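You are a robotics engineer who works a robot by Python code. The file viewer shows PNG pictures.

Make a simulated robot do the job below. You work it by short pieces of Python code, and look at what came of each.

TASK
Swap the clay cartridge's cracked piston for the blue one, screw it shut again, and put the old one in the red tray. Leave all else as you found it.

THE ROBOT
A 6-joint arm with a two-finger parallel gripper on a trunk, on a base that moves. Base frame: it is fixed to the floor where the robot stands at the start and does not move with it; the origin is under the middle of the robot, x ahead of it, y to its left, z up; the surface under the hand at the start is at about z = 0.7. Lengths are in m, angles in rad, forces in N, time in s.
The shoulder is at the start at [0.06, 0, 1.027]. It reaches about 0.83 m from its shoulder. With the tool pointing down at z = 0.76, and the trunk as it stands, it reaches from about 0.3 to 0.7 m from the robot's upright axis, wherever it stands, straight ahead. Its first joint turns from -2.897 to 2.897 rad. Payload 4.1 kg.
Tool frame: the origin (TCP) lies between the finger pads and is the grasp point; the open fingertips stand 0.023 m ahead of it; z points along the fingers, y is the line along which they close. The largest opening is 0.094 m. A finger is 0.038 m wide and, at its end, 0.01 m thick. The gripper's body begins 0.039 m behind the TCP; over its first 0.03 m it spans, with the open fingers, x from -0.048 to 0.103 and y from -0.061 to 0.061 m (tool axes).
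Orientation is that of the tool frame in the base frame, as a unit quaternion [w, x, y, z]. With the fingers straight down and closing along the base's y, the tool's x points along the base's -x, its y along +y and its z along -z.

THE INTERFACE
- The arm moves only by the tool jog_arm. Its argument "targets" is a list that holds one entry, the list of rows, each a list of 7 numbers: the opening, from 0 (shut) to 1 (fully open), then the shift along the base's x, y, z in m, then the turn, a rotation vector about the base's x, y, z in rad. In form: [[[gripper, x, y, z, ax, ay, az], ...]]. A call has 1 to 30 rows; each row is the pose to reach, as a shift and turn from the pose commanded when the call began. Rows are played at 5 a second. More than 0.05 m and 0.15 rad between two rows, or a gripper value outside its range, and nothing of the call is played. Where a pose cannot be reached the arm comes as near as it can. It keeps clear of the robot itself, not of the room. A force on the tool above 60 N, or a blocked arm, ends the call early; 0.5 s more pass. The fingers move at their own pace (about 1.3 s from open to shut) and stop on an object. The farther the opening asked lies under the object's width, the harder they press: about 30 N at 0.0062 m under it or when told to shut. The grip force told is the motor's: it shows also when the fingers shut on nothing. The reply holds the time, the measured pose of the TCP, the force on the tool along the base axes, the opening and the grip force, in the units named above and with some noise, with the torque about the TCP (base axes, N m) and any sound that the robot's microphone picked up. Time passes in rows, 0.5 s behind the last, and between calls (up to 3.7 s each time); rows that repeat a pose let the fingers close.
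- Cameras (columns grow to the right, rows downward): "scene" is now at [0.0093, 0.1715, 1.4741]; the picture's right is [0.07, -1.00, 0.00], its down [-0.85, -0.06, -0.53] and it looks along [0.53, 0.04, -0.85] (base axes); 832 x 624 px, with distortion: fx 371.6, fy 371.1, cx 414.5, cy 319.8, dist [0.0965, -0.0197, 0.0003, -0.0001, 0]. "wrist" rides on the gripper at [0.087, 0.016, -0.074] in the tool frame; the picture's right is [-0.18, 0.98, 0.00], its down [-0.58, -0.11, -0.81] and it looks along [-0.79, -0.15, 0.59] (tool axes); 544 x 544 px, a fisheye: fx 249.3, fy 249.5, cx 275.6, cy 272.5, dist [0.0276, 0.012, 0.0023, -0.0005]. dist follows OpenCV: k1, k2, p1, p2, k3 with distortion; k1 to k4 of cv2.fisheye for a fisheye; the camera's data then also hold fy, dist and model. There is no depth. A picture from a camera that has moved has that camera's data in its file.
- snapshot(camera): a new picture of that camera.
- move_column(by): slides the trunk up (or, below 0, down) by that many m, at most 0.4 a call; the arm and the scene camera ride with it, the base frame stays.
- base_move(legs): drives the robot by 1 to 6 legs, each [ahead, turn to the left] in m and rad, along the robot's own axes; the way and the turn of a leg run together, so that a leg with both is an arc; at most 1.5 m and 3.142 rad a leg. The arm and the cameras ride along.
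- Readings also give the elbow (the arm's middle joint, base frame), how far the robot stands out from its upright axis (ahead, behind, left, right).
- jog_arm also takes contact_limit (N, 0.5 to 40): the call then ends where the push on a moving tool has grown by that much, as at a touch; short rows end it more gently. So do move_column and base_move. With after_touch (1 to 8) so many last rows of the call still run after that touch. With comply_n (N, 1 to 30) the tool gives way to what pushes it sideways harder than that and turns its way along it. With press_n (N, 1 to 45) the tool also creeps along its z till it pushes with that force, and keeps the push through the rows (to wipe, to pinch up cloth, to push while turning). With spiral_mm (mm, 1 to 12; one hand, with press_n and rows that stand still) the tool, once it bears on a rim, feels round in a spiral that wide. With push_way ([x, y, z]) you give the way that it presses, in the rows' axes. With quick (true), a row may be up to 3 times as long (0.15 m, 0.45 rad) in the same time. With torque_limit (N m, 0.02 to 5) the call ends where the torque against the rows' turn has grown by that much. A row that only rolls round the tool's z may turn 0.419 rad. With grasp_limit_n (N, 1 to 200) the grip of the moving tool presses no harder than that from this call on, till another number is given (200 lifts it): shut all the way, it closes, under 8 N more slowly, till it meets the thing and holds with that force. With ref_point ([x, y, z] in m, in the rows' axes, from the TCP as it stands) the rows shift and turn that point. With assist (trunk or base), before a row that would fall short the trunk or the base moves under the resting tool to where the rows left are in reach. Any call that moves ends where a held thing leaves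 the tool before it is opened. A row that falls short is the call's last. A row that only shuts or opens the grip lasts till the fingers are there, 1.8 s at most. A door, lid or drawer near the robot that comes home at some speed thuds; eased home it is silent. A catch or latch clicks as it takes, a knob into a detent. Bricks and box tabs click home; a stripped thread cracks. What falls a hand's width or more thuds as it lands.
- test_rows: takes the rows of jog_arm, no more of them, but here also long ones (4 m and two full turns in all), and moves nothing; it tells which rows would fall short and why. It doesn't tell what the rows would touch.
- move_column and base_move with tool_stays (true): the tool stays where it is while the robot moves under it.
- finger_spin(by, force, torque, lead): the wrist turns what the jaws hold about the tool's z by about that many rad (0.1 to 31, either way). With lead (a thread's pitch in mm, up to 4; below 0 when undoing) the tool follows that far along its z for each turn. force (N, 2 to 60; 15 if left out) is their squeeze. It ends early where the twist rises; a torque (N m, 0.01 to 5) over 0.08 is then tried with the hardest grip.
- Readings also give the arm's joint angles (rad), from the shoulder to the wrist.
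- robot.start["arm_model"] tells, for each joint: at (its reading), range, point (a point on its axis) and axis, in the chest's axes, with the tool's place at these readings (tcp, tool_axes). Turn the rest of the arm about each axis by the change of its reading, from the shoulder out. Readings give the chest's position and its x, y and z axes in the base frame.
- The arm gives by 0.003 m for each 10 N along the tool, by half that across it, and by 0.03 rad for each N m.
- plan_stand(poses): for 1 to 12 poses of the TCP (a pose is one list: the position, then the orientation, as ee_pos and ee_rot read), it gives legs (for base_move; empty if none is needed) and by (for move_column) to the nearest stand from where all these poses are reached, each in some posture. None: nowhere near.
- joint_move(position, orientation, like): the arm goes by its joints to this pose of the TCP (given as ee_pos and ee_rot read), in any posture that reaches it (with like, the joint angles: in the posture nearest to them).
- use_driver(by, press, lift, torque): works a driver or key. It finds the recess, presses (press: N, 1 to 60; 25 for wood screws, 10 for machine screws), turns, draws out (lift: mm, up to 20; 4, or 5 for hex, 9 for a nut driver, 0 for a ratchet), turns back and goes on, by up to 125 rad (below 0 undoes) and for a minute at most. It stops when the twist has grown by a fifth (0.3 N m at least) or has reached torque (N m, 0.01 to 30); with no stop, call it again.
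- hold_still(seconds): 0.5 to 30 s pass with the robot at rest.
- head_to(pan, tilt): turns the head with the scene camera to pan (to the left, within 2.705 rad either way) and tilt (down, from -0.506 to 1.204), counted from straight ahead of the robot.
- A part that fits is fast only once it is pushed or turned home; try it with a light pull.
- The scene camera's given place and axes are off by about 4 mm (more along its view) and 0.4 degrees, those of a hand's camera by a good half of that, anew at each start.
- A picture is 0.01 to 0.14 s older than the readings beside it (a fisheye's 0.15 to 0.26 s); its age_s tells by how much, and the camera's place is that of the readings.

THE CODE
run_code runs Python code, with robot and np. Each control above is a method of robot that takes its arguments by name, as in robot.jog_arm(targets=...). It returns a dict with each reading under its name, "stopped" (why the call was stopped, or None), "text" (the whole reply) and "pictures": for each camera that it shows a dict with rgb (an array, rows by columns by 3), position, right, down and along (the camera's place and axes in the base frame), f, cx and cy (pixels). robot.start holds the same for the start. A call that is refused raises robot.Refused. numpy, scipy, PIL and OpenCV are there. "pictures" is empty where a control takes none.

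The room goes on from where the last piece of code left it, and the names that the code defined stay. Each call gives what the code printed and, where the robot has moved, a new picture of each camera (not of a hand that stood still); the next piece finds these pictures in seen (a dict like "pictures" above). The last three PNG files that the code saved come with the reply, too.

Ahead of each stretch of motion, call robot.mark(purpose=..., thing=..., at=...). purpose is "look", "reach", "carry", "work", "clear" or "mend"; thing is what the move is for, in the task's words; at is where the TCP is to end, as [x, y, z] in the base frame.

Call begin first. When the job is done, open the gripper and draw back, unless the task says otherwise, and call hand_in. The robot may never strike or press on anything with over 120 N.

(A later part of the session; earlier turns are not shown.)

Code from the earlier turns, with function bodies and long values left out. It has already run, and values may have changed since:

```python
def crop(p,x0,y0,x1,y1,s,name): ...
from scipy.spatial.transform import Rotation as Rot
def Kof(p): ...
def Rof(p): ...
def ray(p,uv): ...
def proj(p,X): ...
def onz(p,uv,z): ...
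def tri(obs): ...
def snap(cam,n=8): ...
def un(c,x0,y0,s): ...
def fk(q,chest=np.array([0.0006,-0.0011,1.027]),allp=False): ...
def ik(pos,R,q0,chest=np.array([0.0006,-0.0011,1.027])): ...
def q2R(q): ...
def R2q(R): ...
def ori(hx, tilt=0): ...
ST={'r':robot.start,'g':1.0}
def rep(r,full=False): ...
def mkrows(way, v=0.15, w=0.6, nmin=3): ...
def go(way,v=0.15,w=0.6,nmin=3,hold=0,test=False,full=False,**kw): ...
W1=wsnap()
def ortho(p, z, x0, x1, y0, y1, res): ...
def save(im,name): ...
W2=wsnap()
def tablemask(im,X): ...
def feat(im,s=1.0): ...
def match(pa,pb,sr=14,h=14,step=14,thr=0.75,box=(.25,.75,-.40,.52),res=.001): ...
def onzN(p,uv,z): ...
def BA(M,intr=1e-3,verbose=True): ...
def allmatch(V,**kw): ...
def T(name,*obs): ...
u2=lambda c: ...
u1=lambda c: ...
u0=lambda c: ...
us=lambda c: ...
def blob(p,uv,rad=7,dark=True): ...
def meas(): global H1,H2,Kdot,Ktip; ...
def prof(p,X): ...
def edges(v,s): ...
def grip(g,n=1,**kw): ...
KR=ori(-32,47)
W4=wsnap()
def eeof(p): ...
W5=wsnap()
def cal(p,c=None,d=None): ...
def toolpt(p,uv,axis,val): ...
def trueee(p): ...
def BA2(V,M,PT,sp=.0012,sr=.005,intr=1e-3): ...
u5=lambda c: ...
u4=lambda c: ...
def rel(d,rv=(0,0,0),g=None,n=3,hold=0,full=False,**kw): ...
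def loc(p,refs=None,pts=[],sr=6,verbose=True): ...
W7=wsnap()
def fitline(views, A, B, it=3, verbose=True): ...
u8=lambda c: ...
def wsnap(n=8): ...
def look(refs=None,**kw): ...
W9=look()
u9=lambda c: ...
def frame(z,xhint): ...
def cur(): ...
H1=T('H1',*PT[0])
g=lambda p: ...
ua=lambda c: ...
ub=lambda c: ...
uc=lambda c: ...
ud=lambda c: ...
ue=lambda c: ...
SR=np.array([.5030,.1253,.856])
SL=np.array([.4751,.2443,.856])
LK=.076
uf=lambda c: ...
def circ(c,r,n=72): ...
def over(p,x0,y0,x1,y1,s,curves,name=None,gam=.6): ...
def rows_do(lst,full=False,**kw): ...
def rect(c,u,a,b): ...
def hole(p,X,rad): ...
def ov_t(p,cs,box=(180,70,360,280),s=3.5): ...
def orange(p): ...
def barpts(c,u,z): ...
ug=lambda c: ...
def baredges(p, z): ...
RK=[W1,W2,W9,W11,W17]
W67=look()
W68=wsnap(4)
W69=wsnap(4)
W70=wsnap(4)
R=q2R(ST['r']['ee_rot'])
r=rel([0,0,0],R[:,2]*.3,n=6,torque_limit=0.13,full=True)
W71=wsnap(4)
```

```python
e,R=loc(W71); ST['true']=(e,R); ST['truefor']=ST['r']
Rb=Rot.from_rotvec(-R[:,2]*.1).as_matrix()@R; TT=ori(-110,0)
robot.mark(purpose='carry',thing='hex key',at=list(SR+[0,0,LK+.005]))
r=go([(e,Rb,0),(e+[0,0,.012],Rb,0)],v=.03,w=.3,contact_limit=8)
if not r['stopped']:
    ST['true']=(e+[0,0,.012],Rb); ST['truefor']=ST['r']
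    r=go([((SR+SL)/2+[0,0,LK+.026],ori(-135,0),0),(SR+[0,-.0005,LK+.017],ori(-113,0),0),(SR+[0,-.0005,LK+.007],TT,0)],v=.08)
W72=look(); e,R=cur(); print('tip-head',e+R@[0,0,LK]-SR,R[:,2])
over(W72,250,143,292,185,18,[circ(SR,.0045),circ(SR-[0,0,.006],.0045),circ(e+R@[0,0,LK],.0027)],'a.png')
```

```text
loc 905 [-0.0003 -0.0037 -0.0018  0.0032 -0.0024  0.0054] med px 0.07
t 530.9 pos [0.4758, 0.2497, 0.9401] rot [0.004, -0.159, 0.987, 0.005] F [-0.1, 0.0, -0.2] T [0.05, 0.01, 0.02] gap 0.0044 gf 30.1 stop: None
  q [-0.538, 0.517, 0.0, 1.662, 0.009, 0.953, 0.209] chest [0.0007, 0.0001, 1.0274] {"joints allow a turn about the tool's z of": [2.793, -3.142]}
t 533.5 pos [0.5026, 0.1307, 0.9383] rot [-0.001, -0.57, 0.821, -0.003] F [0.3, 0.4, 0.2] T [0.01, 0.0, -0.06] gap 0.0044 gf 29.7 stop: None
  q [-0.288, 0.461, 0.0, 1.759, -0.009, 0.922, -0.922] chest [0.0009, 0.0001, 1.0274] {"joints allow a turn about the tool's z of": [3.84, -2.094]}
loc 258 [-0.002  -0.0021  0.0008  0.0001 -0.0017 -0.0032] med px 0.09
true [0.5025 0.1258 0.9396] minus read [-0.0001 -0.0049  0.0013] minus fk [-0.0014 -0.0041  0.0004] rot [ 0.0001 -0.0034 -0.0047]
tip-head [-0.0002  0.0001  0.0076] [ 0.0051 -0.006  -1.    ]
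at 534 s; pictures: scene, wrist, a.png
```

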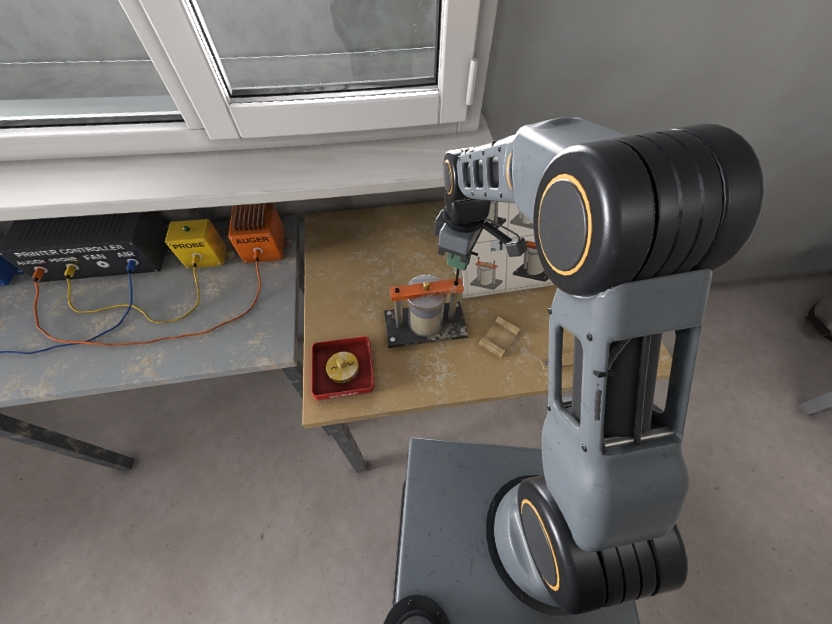

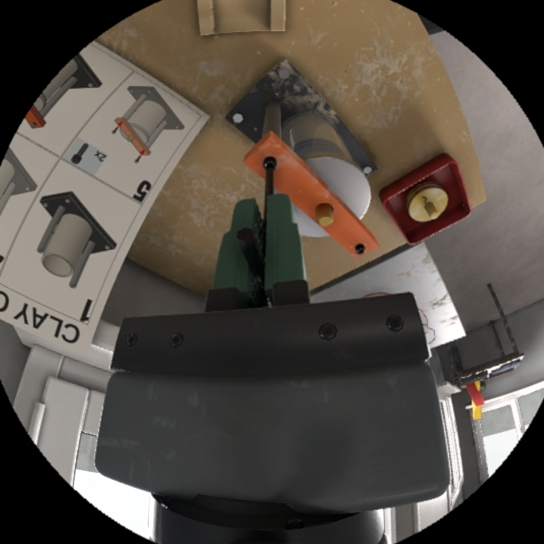

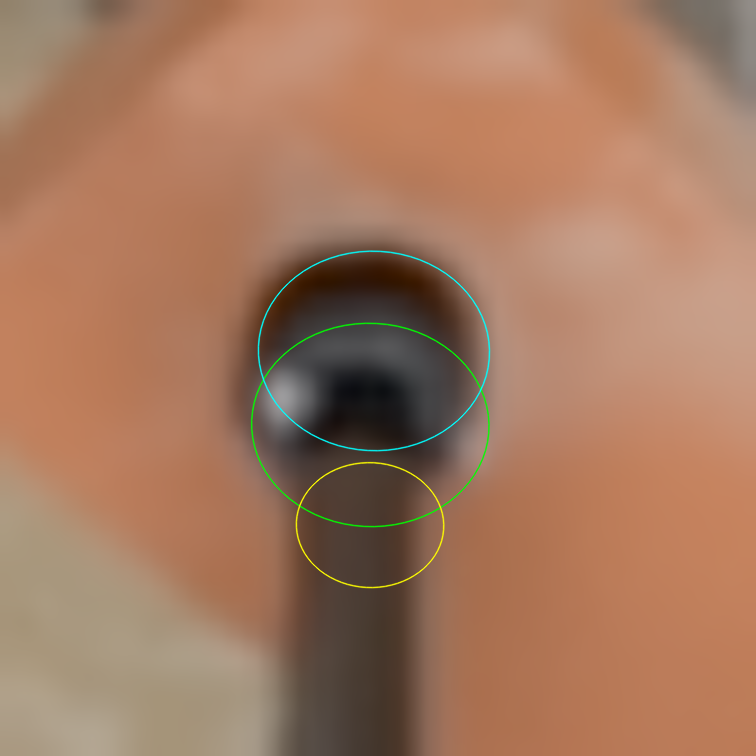

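```python
robot.mark(purpose='work',thing='right screw of the cartridge',at=list(SR+[0,0,LK-.003]))
r=rep(robot.use_driver(by=12,press=10,lift=5,torque=0.35),True)
W73=look(); e,R=cur(); print('tip-head',e+R@[0,0,LK]-SR,R[:,2])
over(W73,250,143,292,185,18,[circ(SR,.0045),circ(SR-[0,0,.006],.0045),circ(e+R@[0,0,LK],.0027)],'a.png')
```

```text
time_s: 556.0
ee_pos: [0.5017, 0.1281, 0.9289]
ee_rot: [0.016, 0.309, 0.951, -0.001]
ft_force: [0.1, 0.1, 0.5]
torque: [-0.02, 0.03, 0.03]
finger_gap: 0.0044
gripper_force: 29.6
joint angles: [-0.29, 0.463, 0.0, 1.792, -0.026, 0.862, 0.935]
elbow: [0.2237, 0.0457, 1.2886]
trunk travel left (down, up): [-0.457, 0.133]
robot x, y, heading: [0.0013, 0.0027, -0.006]
stands out: [0.551, 0.255, 0.282, 0.268]
chest position: [0.0006, 0.0001, 1.0272]
chest axes: [[1.0, -0.001, 0.0001], [0.001, 1.0, -0.0001], [-0.0001, 0.0001, 1.0]]
head pan, tilt: [0.072, 1.012]
turned: 1.518
stopped: the grip bears no more twist
loc 1335 [-0.0008 -0.0019 -0.0011 -0.0007  0.     -0.0007] med px 0.08
true [0.5019 0.1255 0.928 ] minus read [ 0.0002 -0.0026 -0.0009] minus fk [-0.0006 -0.0028 -0.0007] rot [-0.0004  0.0001 -0.0017]
tip-head [ 0.0011 -0.0007 -0.004 ] [ 0.0297 -0.0122 -0.9995]
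at 556 s; pictures: scene, wrist, a.png
```

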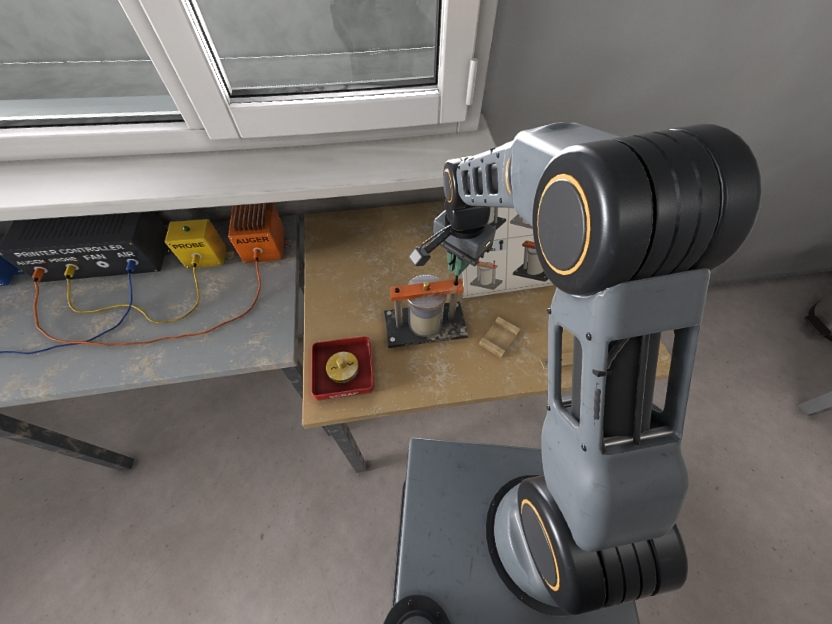

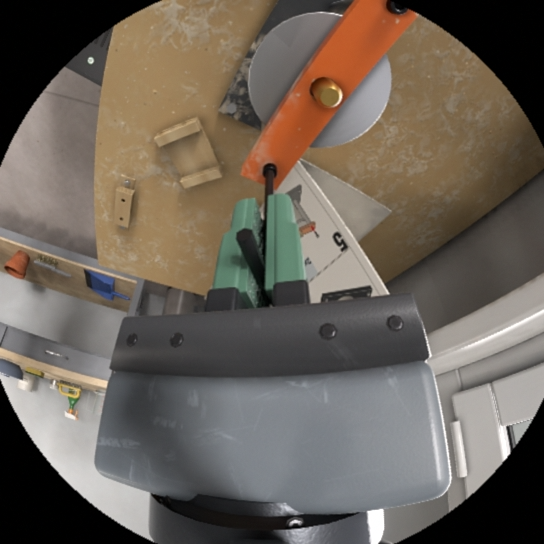

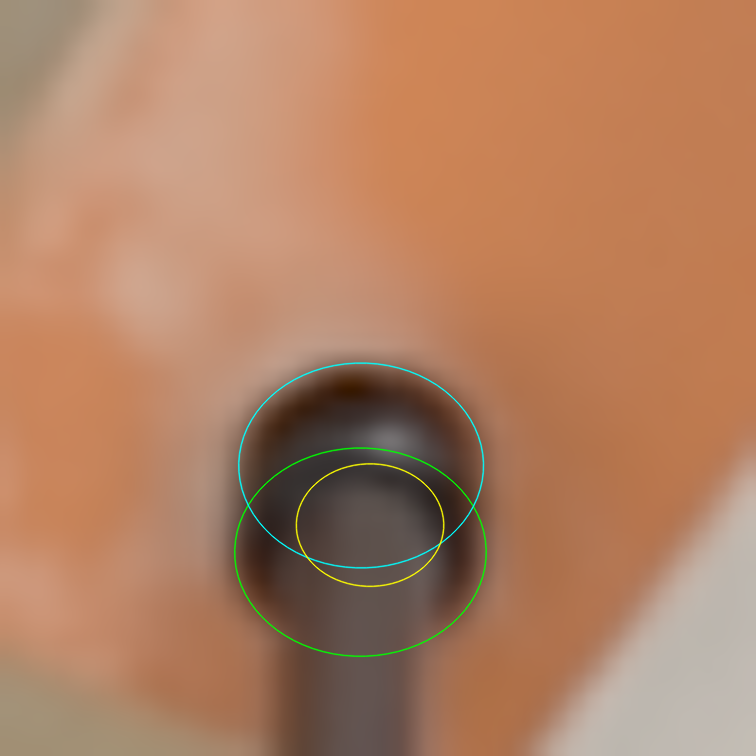

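```python
e,R=cur()
r=rel([0,0,0],R[:,2]*.75,n=14,torque_limit=0.33,ref_point=[float(x) for x in R@[.0013,-.0004,LK]],full=True)
W74=look()
print(Rot.from_matrix(q2R(r['ee_rot'])@q2R(W73['rd']['ee_rot']).T).as_rotvec())
save(np.hstack([over(p,215,150,325,310,5,[]) for p in (W73,W74)]),'a.png')
```

```text
time_s: 559.8
ee_pos: [0.5008, 0.128, 0.9286]
ee_rot: [0.014, 0.575, 0.818, 0.002]
ft_force: [-1.2, -0.1, -0.3]
torque: [0.01, 0.08, 0.09]
finger_gap: 0.0044
gripper_force: 29.6
joint angles: [-0.286, 0.463, 0.0, 1.791, -0.023, 0.867, 1.527]
elbow: [0.2237, 0.0457, 1.2886]
joints allow a turn about the tool's z of: [1.396, -4.538]
trunk travel left (down, up): [-0.457, 0.133]
robot x, y, heading: [0.0013, 0.0027, -0.006]
stands out: [0.555, 0.255, 0.282, 0.268]
chest position: [0.0007, -0.0, 1.0274]
chest axes: [[1.0, -0.0009, 0.0], [0.0009, 1.0, 0.0], [0.0, 0.0, 1.0]]
head pan, tilt: [0.072, 1.012]
stopped in row 13: the torque grew by the amount asked; the commanded pose is now the measured one
loc 353 [ 0.0006 -0.0007 -0.0008 -0.0007  0.0023 -0.0001] med px 0.10
true [0.5029 0.125  0.9279] minus read [ 0.0021 -0.003  -0.0007] minus fk [ 0.0005 -0.0017 -0.0012] rot [ 0.0022  0.002  -0.001 ]
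[ 0.0154 -0.0029 -0.5968]
at 560 s; pictures: scene, wrist, a.png
```

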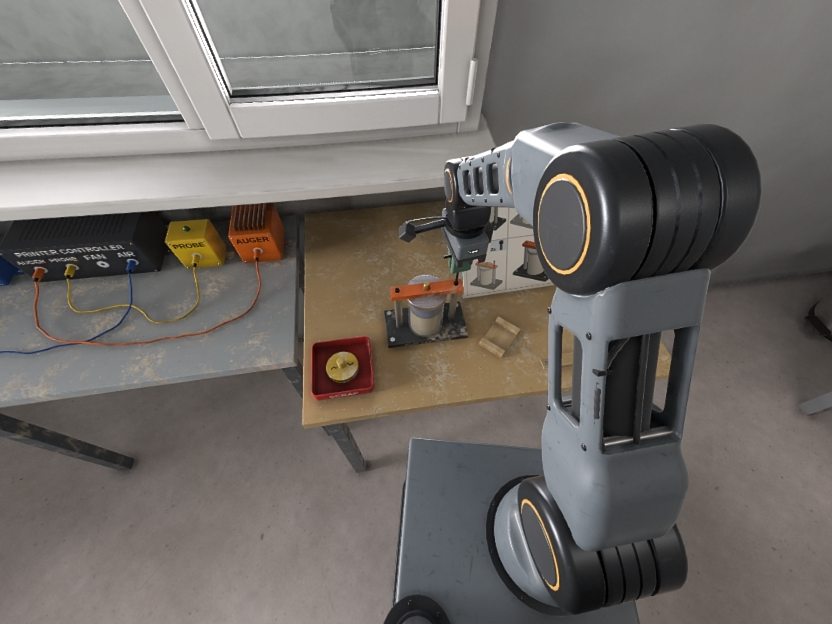

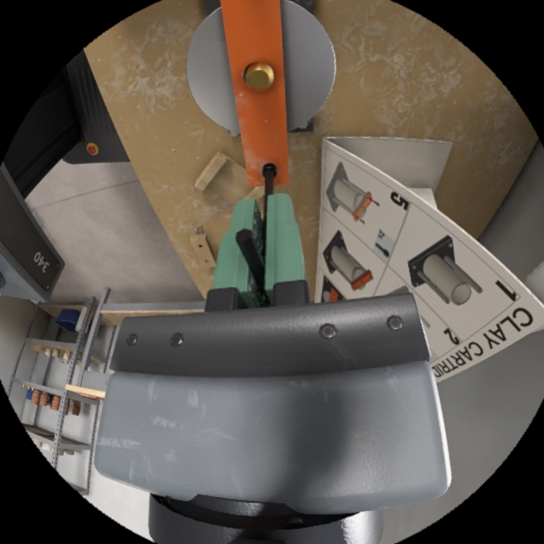

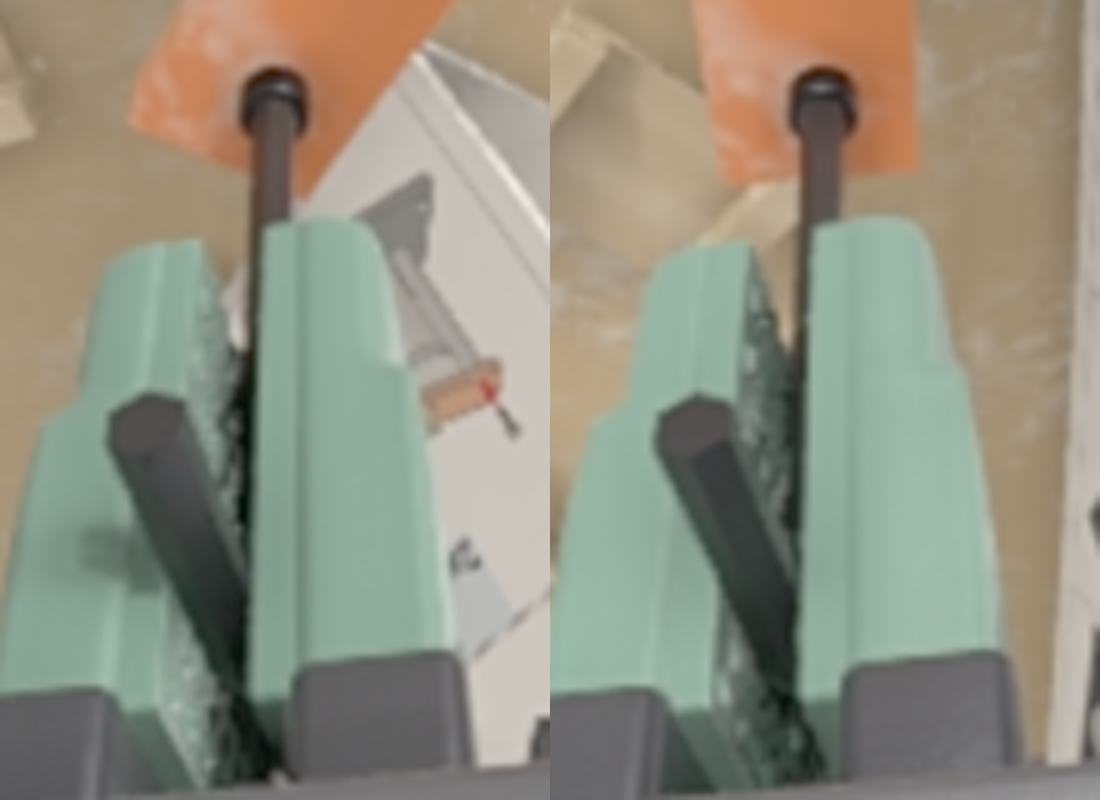

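```python
e,R=cur(); Rb=Rot.from_rotvec(-R[:,2]*.05).as_matrix()@R; PKR=ori(-208,0); TO=np.array([.0015,-.0003,LK])
robot.mark(purpose='carry',thing='hex key',at=[H1[0],H1[1],.776])
r=go([(e,Rb,0),(e+[0,0,.012],Rb,0)],v=.03,w=.3,contact_limit=8)
if not r['stopped']:
    ST['truefor']=None
    P=H1-PKR@TO
    r=go([(e+[-.008,-.025,.028],ori(-245,0),0),((.43,-.05,.90),ori(-218,0),0),(P+[0,0.002,.035],PKR,0),(P+[0,0,.005],PKR,0)],v=.13)
W75=look(RK); S75=snap('scene',16); e,R=cur(); print('tip-hole',e+R@TO-H1,R[:,2])
over(W75,250,143,292,185,18,[circ(H1,.0033),circ(e+R@TO,.0024)],'a.png')
crop(S75,305,245,485,410,6,'b.png')
```

```text
t 561.2 pos [0.5021, 0.1277, 0.9413] rot [0.017, 0.557, 0.83, 0.005] F [-0.5, 0.9, 0.4] T [0.02, -0.02, 0.0] gap 0.0044 gf 30.1 stop: None
  q [-0.288, 0.438, 0.0, 1.787, -0.024, 0.888, 1.484] chest [0.0006, 0.0001, 1.0274] {"joints allow a turn about the tool's z of": [1.396, -4.363]}
t 564.7 pos [0.4199, -0.1203, 0.793] rot [-0.001, 0.241, 0.97, -0.003] F [1.5, 0.0, 0.0] T [0.0, -0.01, 0.0] gap 0.0044 gf 29.1 stop: None
  q [0.318, 0.609, 0.0, 2.11, -0.021, 0.426, 0.185] chest [0.0007, -0.0001, 1.0274] {"joints allow a turn about the tool's z of": [2.793, -3.142]}
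loc 332 [ 0.0005  0.0019  0.0008 -0.0012 -0.002  -0.    ] med px 0.05
true [ 0.4201 -0.1194  0.7943] minus read [0.0002 0.0009 0.0013] minus fk [0.     0.0007 0.0009] rot [-0.0023  0.0002  0.0003]
tip-hole [ 0.0007 -0.0005  0.0058] [-0.0036 -0.0076 -1.    ]
at 565 s; pictures: scene, wrist, a.png, b.png
```

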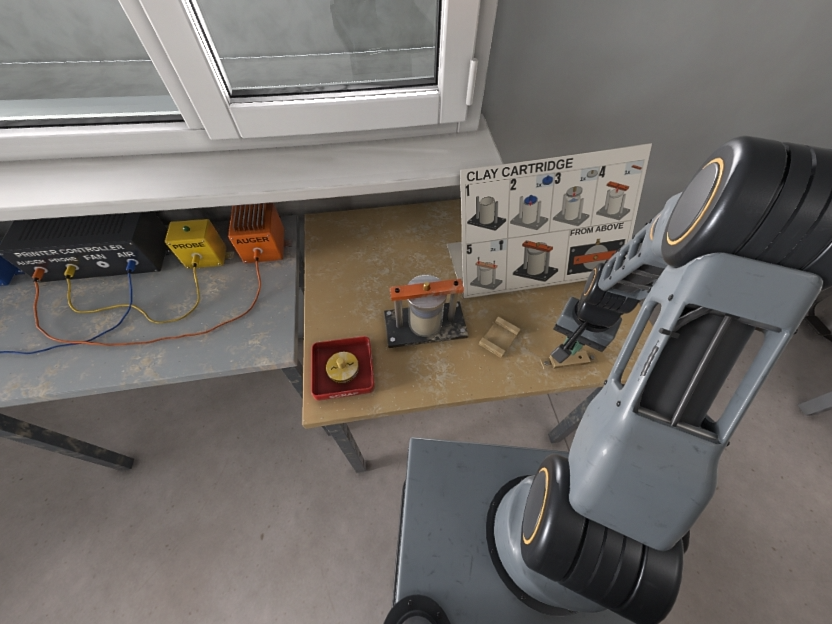

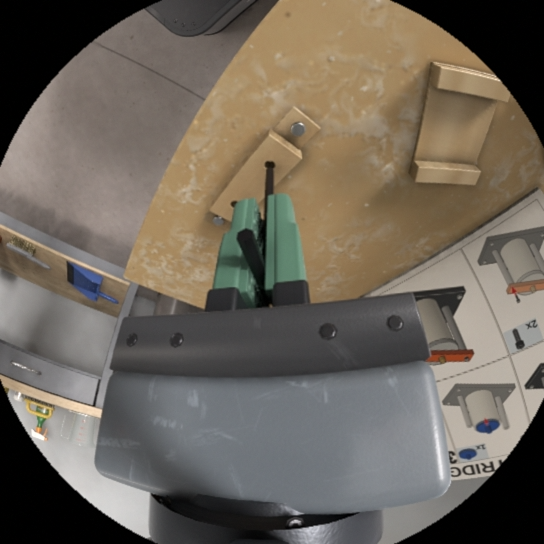

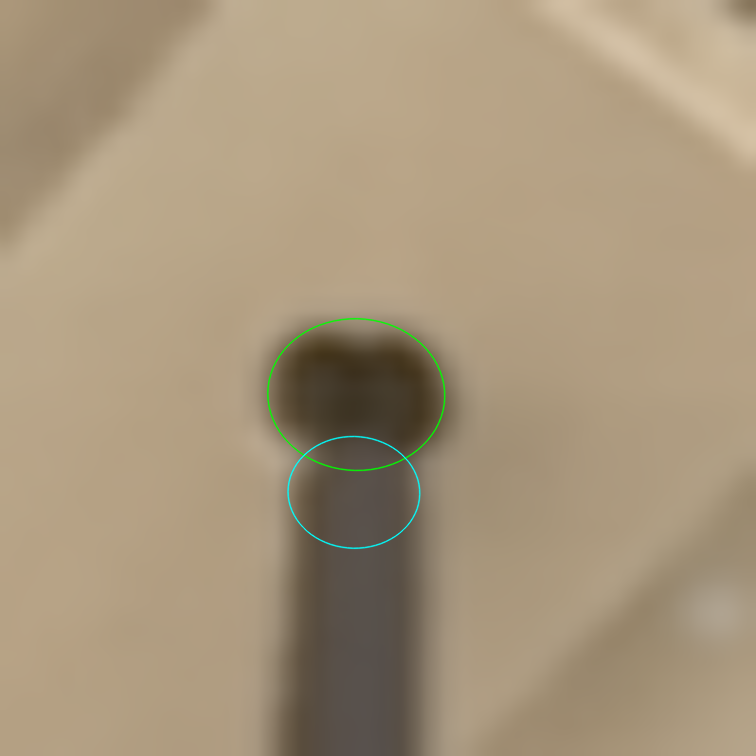

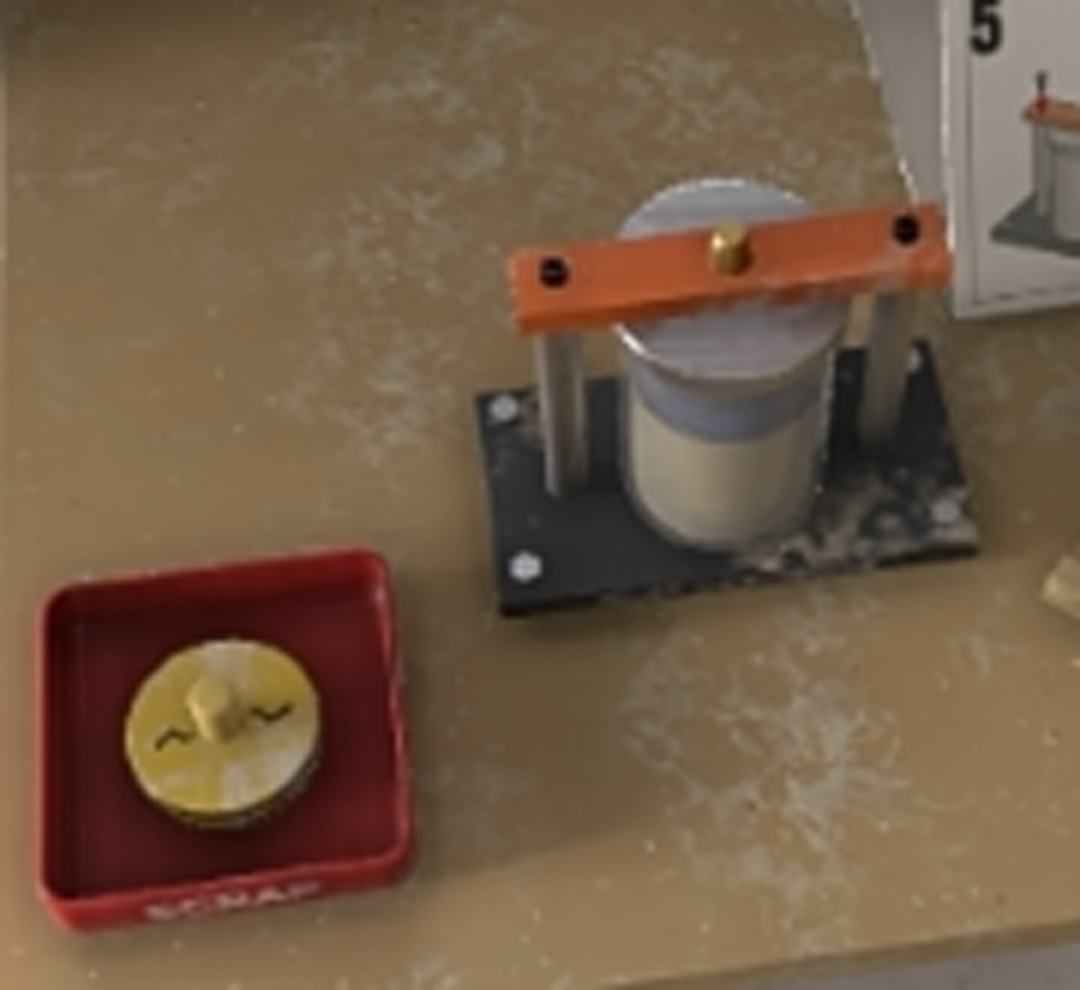

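```python
r=rows_do([[0,-.0009,.0005,-.0015]]+[[0,-.0009,.0005,z] for z in np.linspace(-.003,-.0205,10)],contact_limit=3)
W76=look(RK); e,R=cur(); tip=e+R@TO; print('tip-hole',tip-H1)
if tip[2]<.702:
    robot.mark(purpose='clear',thing='hex key',at=list(e+[0,0,.06]))
    grip(.34)
    W77=look(RK); crop(W77,200,100,360,320,4,'a.png')
else: over(W76,250,143,292,185,18,[circ(H1,.0033),circ(tip,.0024)],'a.png')
```

```text
t 567.5 pos [0.4196, -0.1198, 0.7746] rot [-0.001, 0.241, 0.97, -0.003] F [0.1, -0.5, 0.7] T [-0.01, 0.02, 0.02] gap 0.0044 gf 30.5 stop: stopped in row 11: the force on the tool changed by as much as was asked; the commanded pose now lies on the row's line, as far along as the tool got
  q [0.318, 0.66, 0.0, 2.103, -0.023, 0.38, 0.188] chest [0.0007, -0.0, 1.0274] {"joints allow a turn about the tool's z of": [2.793, -3.142], 'stopped in row 11': "the force on the tool changed by as much as was asked; the commanded pose now lies on the row's line, as far along as the tool got"}
loc 309 [ 0.0001 -0.0006  0.0006 -0.0008 -0.0027  0.0011] med px 0.06
true [ 0.4186 -0.1195  0.7754] minus read [-0.001   0.0003  0.0008] minus fk [-0.0006  0.0001  0.0001] rot [-0.0023 -0.0007  0.0003]
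tip-hole [-0.0007 -0.0006 -0.0132]
t 568.9 pos [0.4196, -0.1197, 0.7745] rot [-0.001, 0.241, 0.97, -0.003] F [0.0, 0.1, 0.0] T [0.0, -0.01, 0.04] gap 0.0316 gf 0.1 stop: None
  q [0.318, 0.661, 0.0, 2.103, -0.023, 0.38, 0.188] chest [0.0007, -0.0, 1.0274] {'mean force': [0.1, -0.11, 0.09], "joints allow a turn about the tool's z of": [2.793, -3.142]}
loc 202 [ 0.0001 -0.0006  0.0005 -0.0008 -0.0026  0.0009] med px 0.08
true [ 0.4186 -0.1195  0.7753] minus read [-0.001   0.0002  0.0008] minus fk [-0.0004  0.0001  0.0004] rot [-0.0022 -0.0005  0.    ]
at 569 s; pictures: scene, wrist, a.png
```

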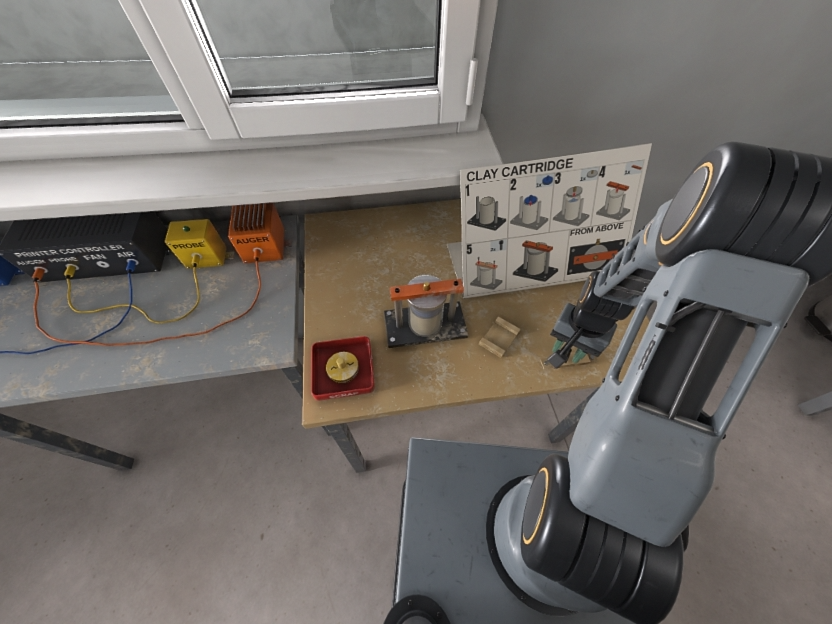

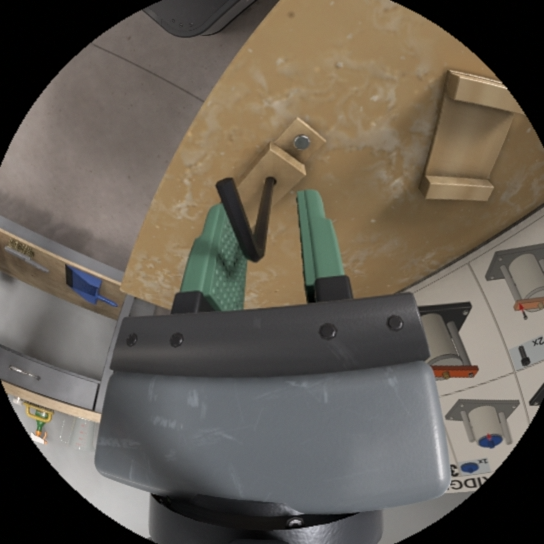

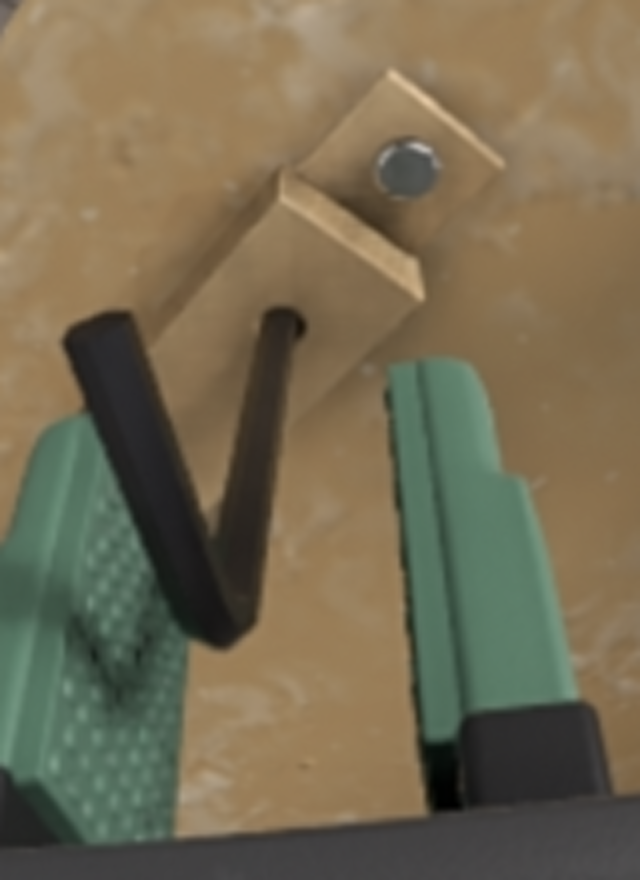

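```python
def sidegrasp(A,B,hs):
    kd=(A-B)/np.linalg.norm(A-B); y=np.array([np.cos(np.radians(hs)),np.sin(np.radians(hs)),0]); y-=kd*(y@kd); y/=np.linalg.norm(y)
    a=np.radians(47); kt=np.array([np.cos(a),0,np.sin(a)]); yt=np.array([0,1.,0])
    R=np.array([kd,y,np.cross(kd,y)]).T@np.array([kt,yt,np.cross(kt,yt)])
    return A-R@np.array([.0299,0,.0635]),R,R@np.array([-np.sin(a),0,np.cos(a)]),kd
A,B=fitline([(W77,[.25,.35,.45,.55])],[.419,-.120,.700],[.404,-.1145,.7905],verbose=False); print(A,B)
SE=onz(cal(W77),un((98,333),200,100,4),.7845); hs=np.degrees(np.arctan2(*(SE-B)[[1,0]])); print(SE,hs)
SP,SRr,m,kd=sidegrasp(A,B,hs); print(SP,m,ik(SP,SRr,[.69,.85,0,1.97,.97,.9,-2.76]).round(2))
e,R=cur()
robot.mark(purpose='reach',thing='hex key',at=list(SP))
pre=SP-m*.026-kd*.012
way=[(e+[0,0,.058],R,.36),((.392,-.160,.835),ori(-160,-18),.36),(SP-m*.034-kd*.04,SRr,.36),(pre,SRr,.36)]
go(way,v=.1,test=True)
r=go(way,v=.1)
W78=look([W1,W2,W5,W7,W9]); S78=snap('scene'); e,R=cur()
A,B=fitline([(W77,[.25,.35,.45,.55]),(W78,[.22,.3,.38])],A,B); print(A,B,(A-e)@R,(B-e)@R)
SE=onz(cal(W77),un((98,333),200,100,4),.7845)
over(W78,200,100,360,320,5,[np.linspace(A,B,10),np.linspace(B,SE,10)],'a.png')
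```

```text
[ 0.4187 -0.1202  0.7   ] [ 0.4049 -0.1137  0.7905]
[ 0.3746 -0.0987  0.7845] 153.65503424629603
[ 0.3991 -0.1347  0.7658] [0.4438 0.8961 0.0037] [ 0.72  0.81  0.    2.13  1.29  0.8  -3.11]
22 would fall short: row 21, 22 (row 21: joint 6 at its end (1 is at the shoulder); short by 0.008 m and 0.017 rad; another posture of the arm reaches the last pose; with assist the robot looks for a place from which the rows are in reach)
t 573.6 pos [0.3826, -0.1605, 0.7927] rot [0.349, -0.516, 0.772, 0.129] F [1.3, -0.3, 0.1] T [0.0, -0.02, -0.03] gap 0.0346 gf 0.0 stop: None
  q [0.805, 0.731, 0.0, 2.138, 1.141, 0.845, -3.016] chest [0.0007, -0.0, 1.0274] {'out of reach, approached as far as the arm can': 'row 21 (row 21: joint 6 at its end (1 is at the shoulder); short by 0.009 m and 0.017 rad)', "joints allow a turn about the tool's z of": [5.934, 0.0]}
loc 448 [ 0.0007  0.0004 -0.0002  0.0018  0.0011 -0.0008] med px 0.07
true [ 0.3821 -0.1631  0.7919] minus read [-0.0005 -0.0026 -0.0008] minus fk [-0.0007 -0.0018 -0.0012] rot [ 0.0018  0.0025 -0.0005]
fisheye 0.25 w 5.50 c 0.05
fisheye 0.35 w 5.40 c 0.00
fisheye 0.45 w 5.40 c 0.00
fisheye 0.55 w 5.40 c 0.00
fisheye 0.22 w 5.20 c 0.00
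fisheye 0.3 w 5.30 c -0.05
fisheye 0.38 w 5.20 c 0.00
[ 0.4189 -0.1201  0.7   ] [ 0.4035 -0.1124  0.7905] [0.0232 0.0007 0.1054] [-0.0396  0.0034  0.0381]
at 574 s; pictures: scene, wrist, a.png
```

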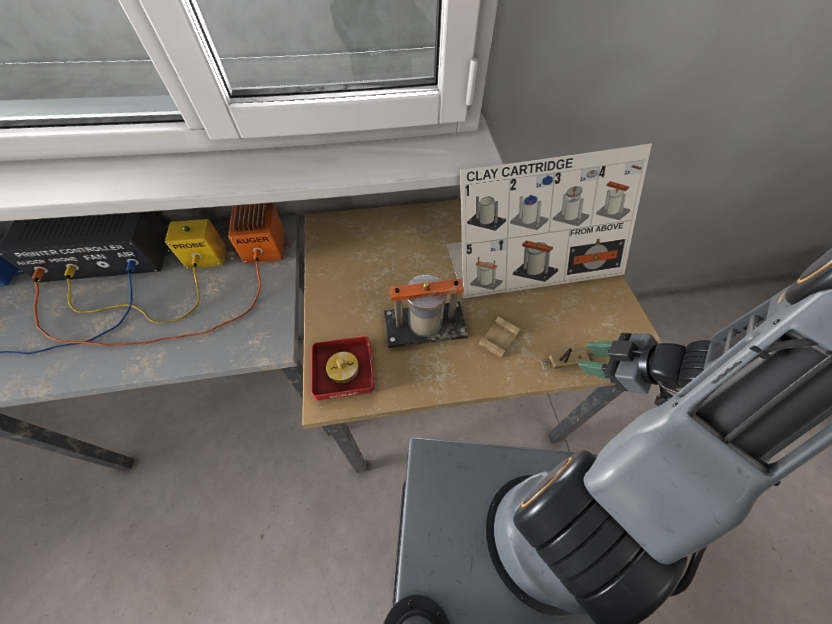

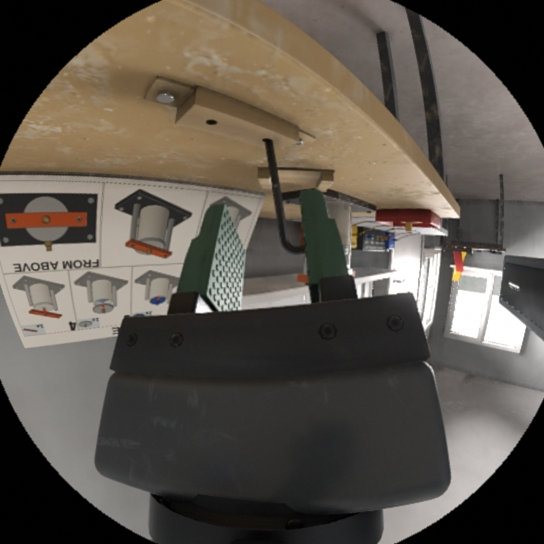

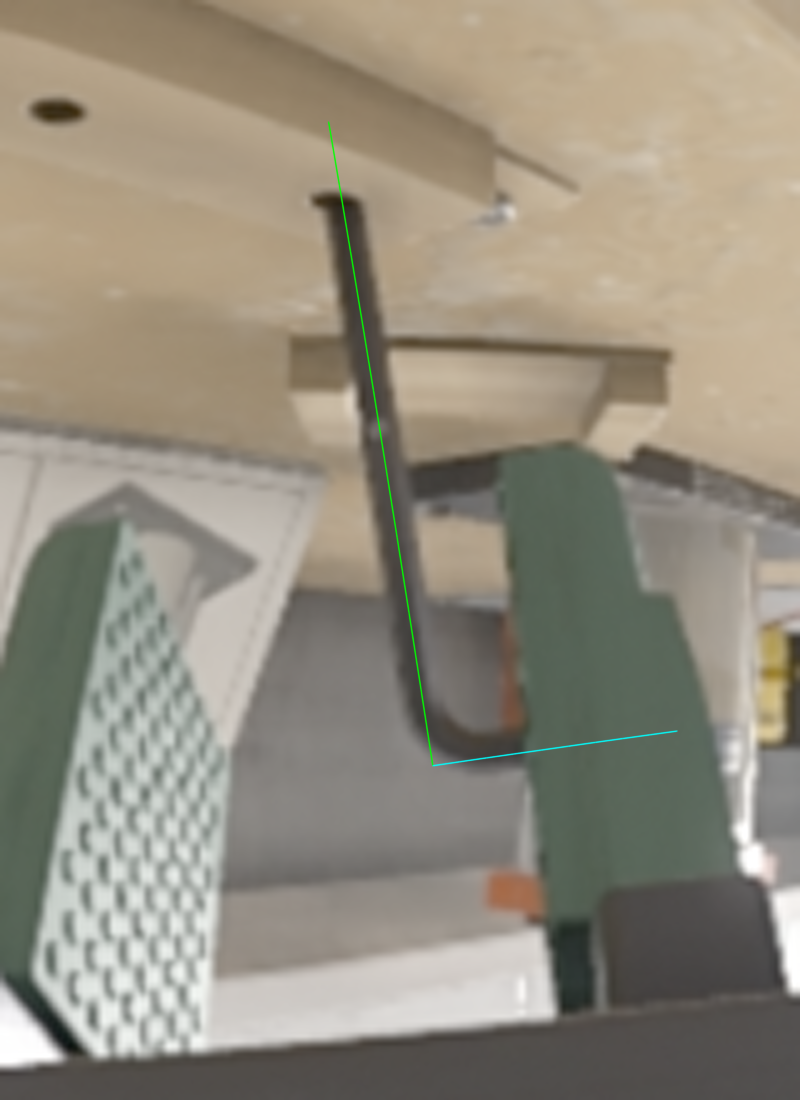

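```python
hs=np.degrees(np.arctan2(*(SE-B)[[1,0]]))
for f in (0.2,.3,.4,.5):
    A2=np.array([H1[0],H1[1],.7])*(1-f)+A*f; B2=np.array([H1[0],H1[1],.7905])*(1-f)+B*f
    SP,SRr,m,kd=sidegrasp(A2,B2,hs); print(f,SP,ik(SP,SRr,[.69,.85,0,1.97,.97,.9,-2.76]).round(2),(B-SP)@SRr,(SE-SP)@SRr)
f=.3
A2=np.array([H1[0],H1[1],.7])*(1-f)+A*f; B2=np.array([H1[0],H1[1],.7905])*(1-f)+B*f
SP,SRr,m,kd=sidegrasp(A2,B2,hs)
print(ST['r']['text'][-400:])
way=[(SP-m*.018-kd*.004,SRr,.36),(SP,SRr,.34)]
go(way,v=.04,w=.3,test=True)
```

```text
0.2 [ 0.4064 -0.1375  0.7668] [ 0.7   0.83  0.    2.05  1.11  0.84 -2.84] [-0.0322  0.0125 -0.0031] [-0.0289  0.0446  0.0004]
0.3 [ 0.4054 -0.137   0.7668] [ 0.7   0.82  0.    2.06  1.13  0.83 -2.88] [-0.0323  0.0109 -0.0033] [-0.0295  0.0432 -0.0002]
0.4 [ 0.4044 -0.1366  0.7667] [ 0.7   0.82  0.    2.07  1.15  0.83 -2.92] [-0.0325  0.0093 -0.0034] [-0.03    0.0417 -0.0008]
0.5 [ 0.4034 -0.1361  0.7666] [ 0.71  0.82  0.    2.08  1.18  0.82 -2.95] [-0.0326  0.0078 -0.0035] [-0.0306  0.0402 -0.0014]
nt 6 at its end (1 is at the shoulder); short by 0.009 m and 0.017 rad)
joints allow a turn about the tool's z of: [5.934, 0.0]
trunk travel left (down, up): [-0.457, 0.133]
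robot x, y, heading: [0.0013, 0.0027, -0.006]
stands out: [0.42, 0.255, 0.282, 0.322]
chest position: [0.0007, -0.0, 1.0274]
chest axes: [[1.0, -0.0009, 0.0], [0.0009, 1.0, 0.0], [0.0, 0.0, 1.0]]
head pan, tilt: [0.072, 1.012]
8 every row is in reach
at 574 s; pictures: scene, wrist
```

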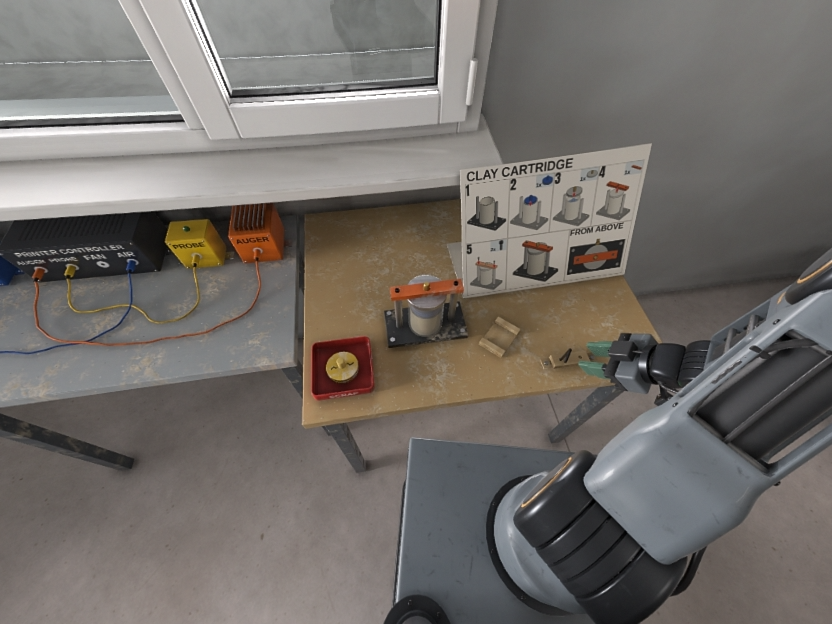

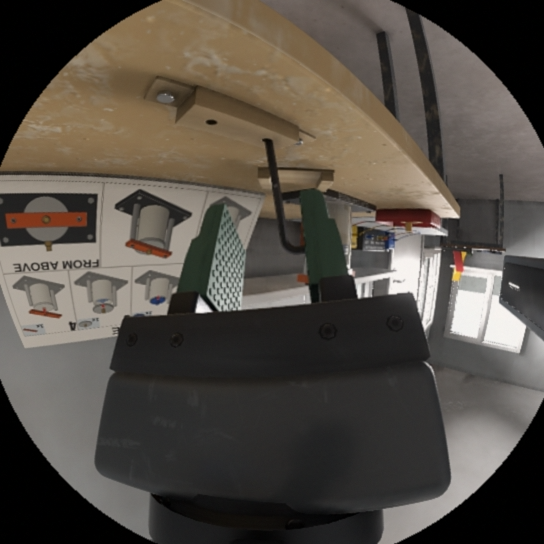

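```python
RS=[W1,W2,W5,W7,W9]
r=go([(SP-m*.022-kd*.008,SRr,.36)],v=.05,w=.3)
W79=look(RS); e,R=cur(); print(e-(SP-m*.022-kd*.008))
r=go([(SP-m*.01-kd*.002,SRr,.34),(SP,SRr,.32)],v=.04,w=.3,contact_limit=3)
W80=look(RS); e,R=cur(); print(e-SP,(A-e)@R,(B-e)@R)
if np.linalg.norm(e-SP)<.0025:
    grip(0)
W81=look(RS)
save(np.hstack([over(p,200,120,380,320,3.5,[]) for p in (W80,W81)]),'a.png')
```

```text
t 574.9 pos [0.3959, -0.1553, 0.7759] rot [0.323, -0.505, 0.782, 0.172] F [0.0, 0.1, -0.1] T [-0.02, -0.01, 0.01] gap 0.0346 gf 0.1 stop: None
  q [0.754, 0.803, 0.0, 2.051, 1.063, 0.857, -2.855] chest [0.0006, -0.0, 1.0274] {"joints allow a turn about the tool's z of": [5.76, -0.175]}
loc 439 [-0.0003  0.0001  0.0002  0.0016  0.002   0.0014] med px 0.07
true [ 0.3961 -0.1567  0.7757] minus read [ 0.0002 -0.0014 -0.0002] minus fk [-0.0002 -0.0019 -0.0002] rot [0.0016 0.0014 0.0025]
[0.0005 0.     0.001 ]
t 576.5 pos [0.406, -0.134, 0.7653] rot [0.323, -0.509, 0.779, 0.174] F [-1.0, -0.5, -0.1] T [0.01, 0.01, 0.02] gap 0.0314 gf 0.1 stop: None
  q [0.696, 0.826, 0.0, 2.056, 1.127, 0.833, -2.882] chest [0.0007, -0.0, 1.0274] {"joints allow a turn about the tool's z of": [5.76, 0.0]}
loc 419 [-0.0008  0.0007  0.0004  0.001   0.003  -0.0004] med px 0.07
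true [ 0.4051 -0.1372  0.7662] minus read [-0.0009 -0.0032  0.0009] minus fk [-0.0015 -0.0023 -0.0005] rot [-0.0002  0.0025 -0.0002]
[-0.0003 -0.0001 -0.0006] [ 0.0296 -0.0016  0.0631] [-0.0329  0.0106 -0.0035]
t 577.2 pos [0.406, -0.134, 0.7653] rot [0.322, -0.509, 0.779, 0.174] F [0.6, 0.2, -0.5] T [0.0, -0.01, 0.0] gap 0.0048 gf 30.3 stop: None
  q [0.696, 0.827, 0.0, 2.056, 1.127, 0.833, -2.882] chest [0.0007, -0.0, 1.0274] {'mean force': [-0.01, 0.01, -0.18], "joints allow a turn about the tool's z of": [5.76, 0.0]}
loc 422 [0.0001 0.0005 0.0004 0.0004 0.0026 0.0002] med px 0.07
true [ 0.406  -0.1374  0.7662] minus read [ 0.     -0.0034  0.0009] minus fk [-0.0004 -0.0027 -0.0002] rot [0.0003 0.0006 0.    ]
at 577 s; pictures: scene, wrist, a.png
```

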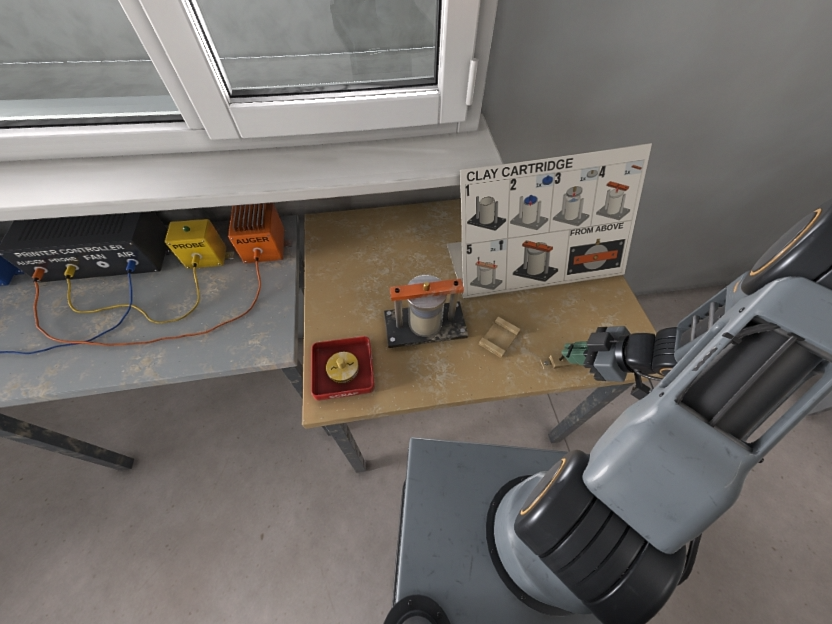

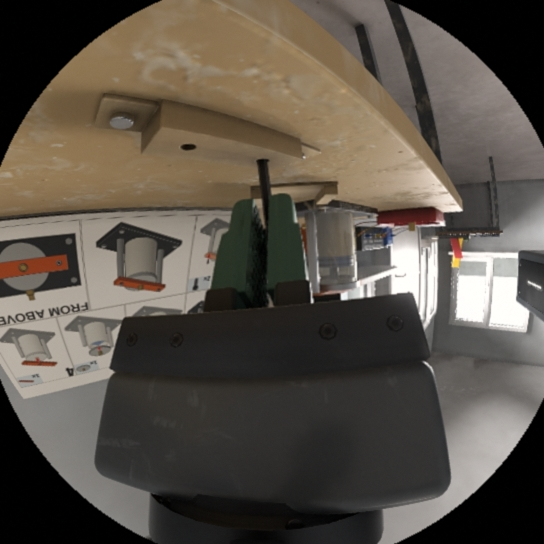

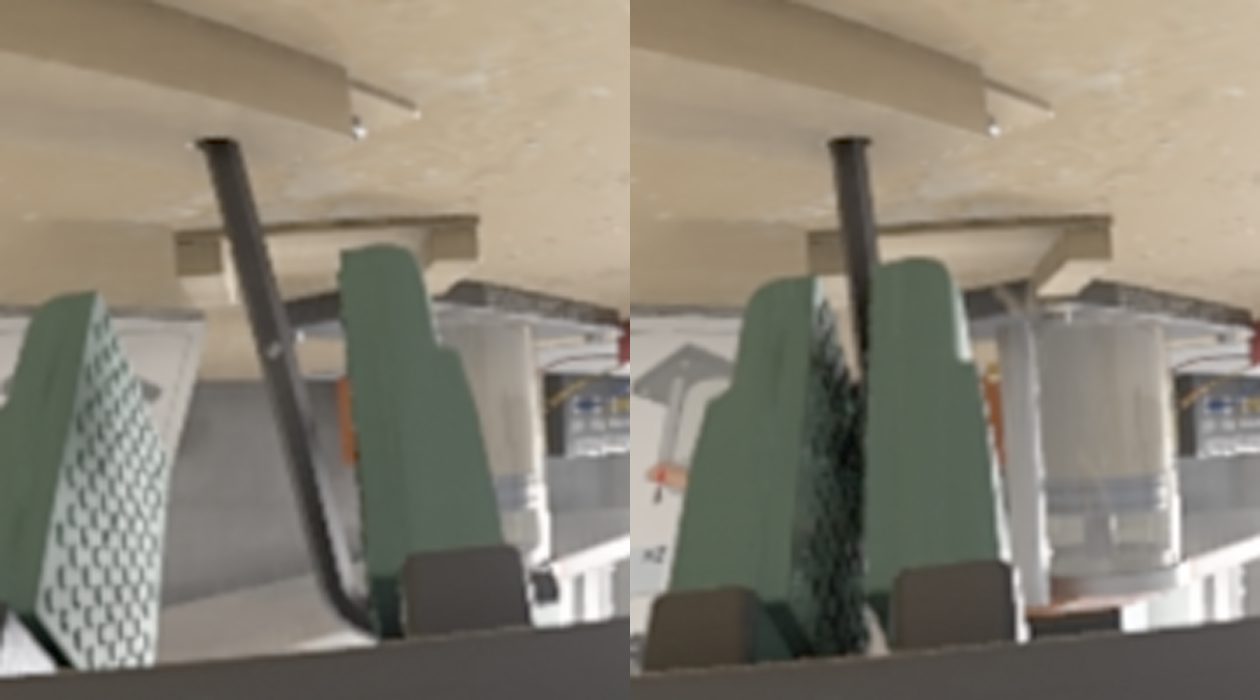

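```python
e,R=cur(); e4,R4=trueee(W4); print(e4)
robot.mark(purpose='carry',thing='hex key back to its cradle',at=list(e4-[0,0,.002]))
way=[(e-kd*.02,R,0),(e-kd*.04,R,0),((.44,-.05,.825),ori(-76,0),0),((.463,.022,.785),ori(-34,43),0),(e4+[0,-.001,.012],KR,0)]
p0,R0,pp,rr,gg=mkrows(way,.1,.55)
t=robot.test_rows(targets=[[[0.]+[float(x) for x in pp[i]-p0]+[float(x) for x in Rot.from_matrix(rr[i].as_matrix()@R0.T).as_rotvec()] for i in range(len(pp))]])['text']; print(len(pp),t)
if 'every row' in t:
    r=go(way,v=.1,w=.55)
    W82=look([W1,W2,W4,W9]); e,R=cur(); print(e-e4,Rot.from_matrix(R@R4.T).as_rotvec())
    save(np.hstack([over(p,200,120,380,320,3.5,[]) for p in (W4,W82)]),'a.png')
```

```text
[0.4667 0.0282 0.7399]
25 every row is in reach
t 582.6 pos [0.4653, 0.0309, 0.7518] rot [0.107, 0.882, -0.252, 0.383] F [-0.5, 0.5, -0.1] T [0.04, 0.01, -0.01] gap 0.0048 gf 29.6 stop: None
  q [-0.321, 0.843, 0.0, 2.246, -2.232, 0.785, -0.051] chest [0.0006, -0.0, 1.0275] {"joints allow a turn about the tool's z of": [2.967, -2.967]}
loc 378 [ 0.0007 -0.0008  0.0001 -0.0018 -0.0037  0.0002] med px 0.05
true [0.4651 0.0297 0.7535] minus read [-0.0002 -0.0012  0.0017] minus fk [-0.0009 -0.001   0.0008] rot [-0.0014 -0.0023 -0.0007]
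[-0.0016  0.0015  0.0136] [0.0057 0.0002 0.0077]
at 583 s; pictures: scene, wrist, a.png
```

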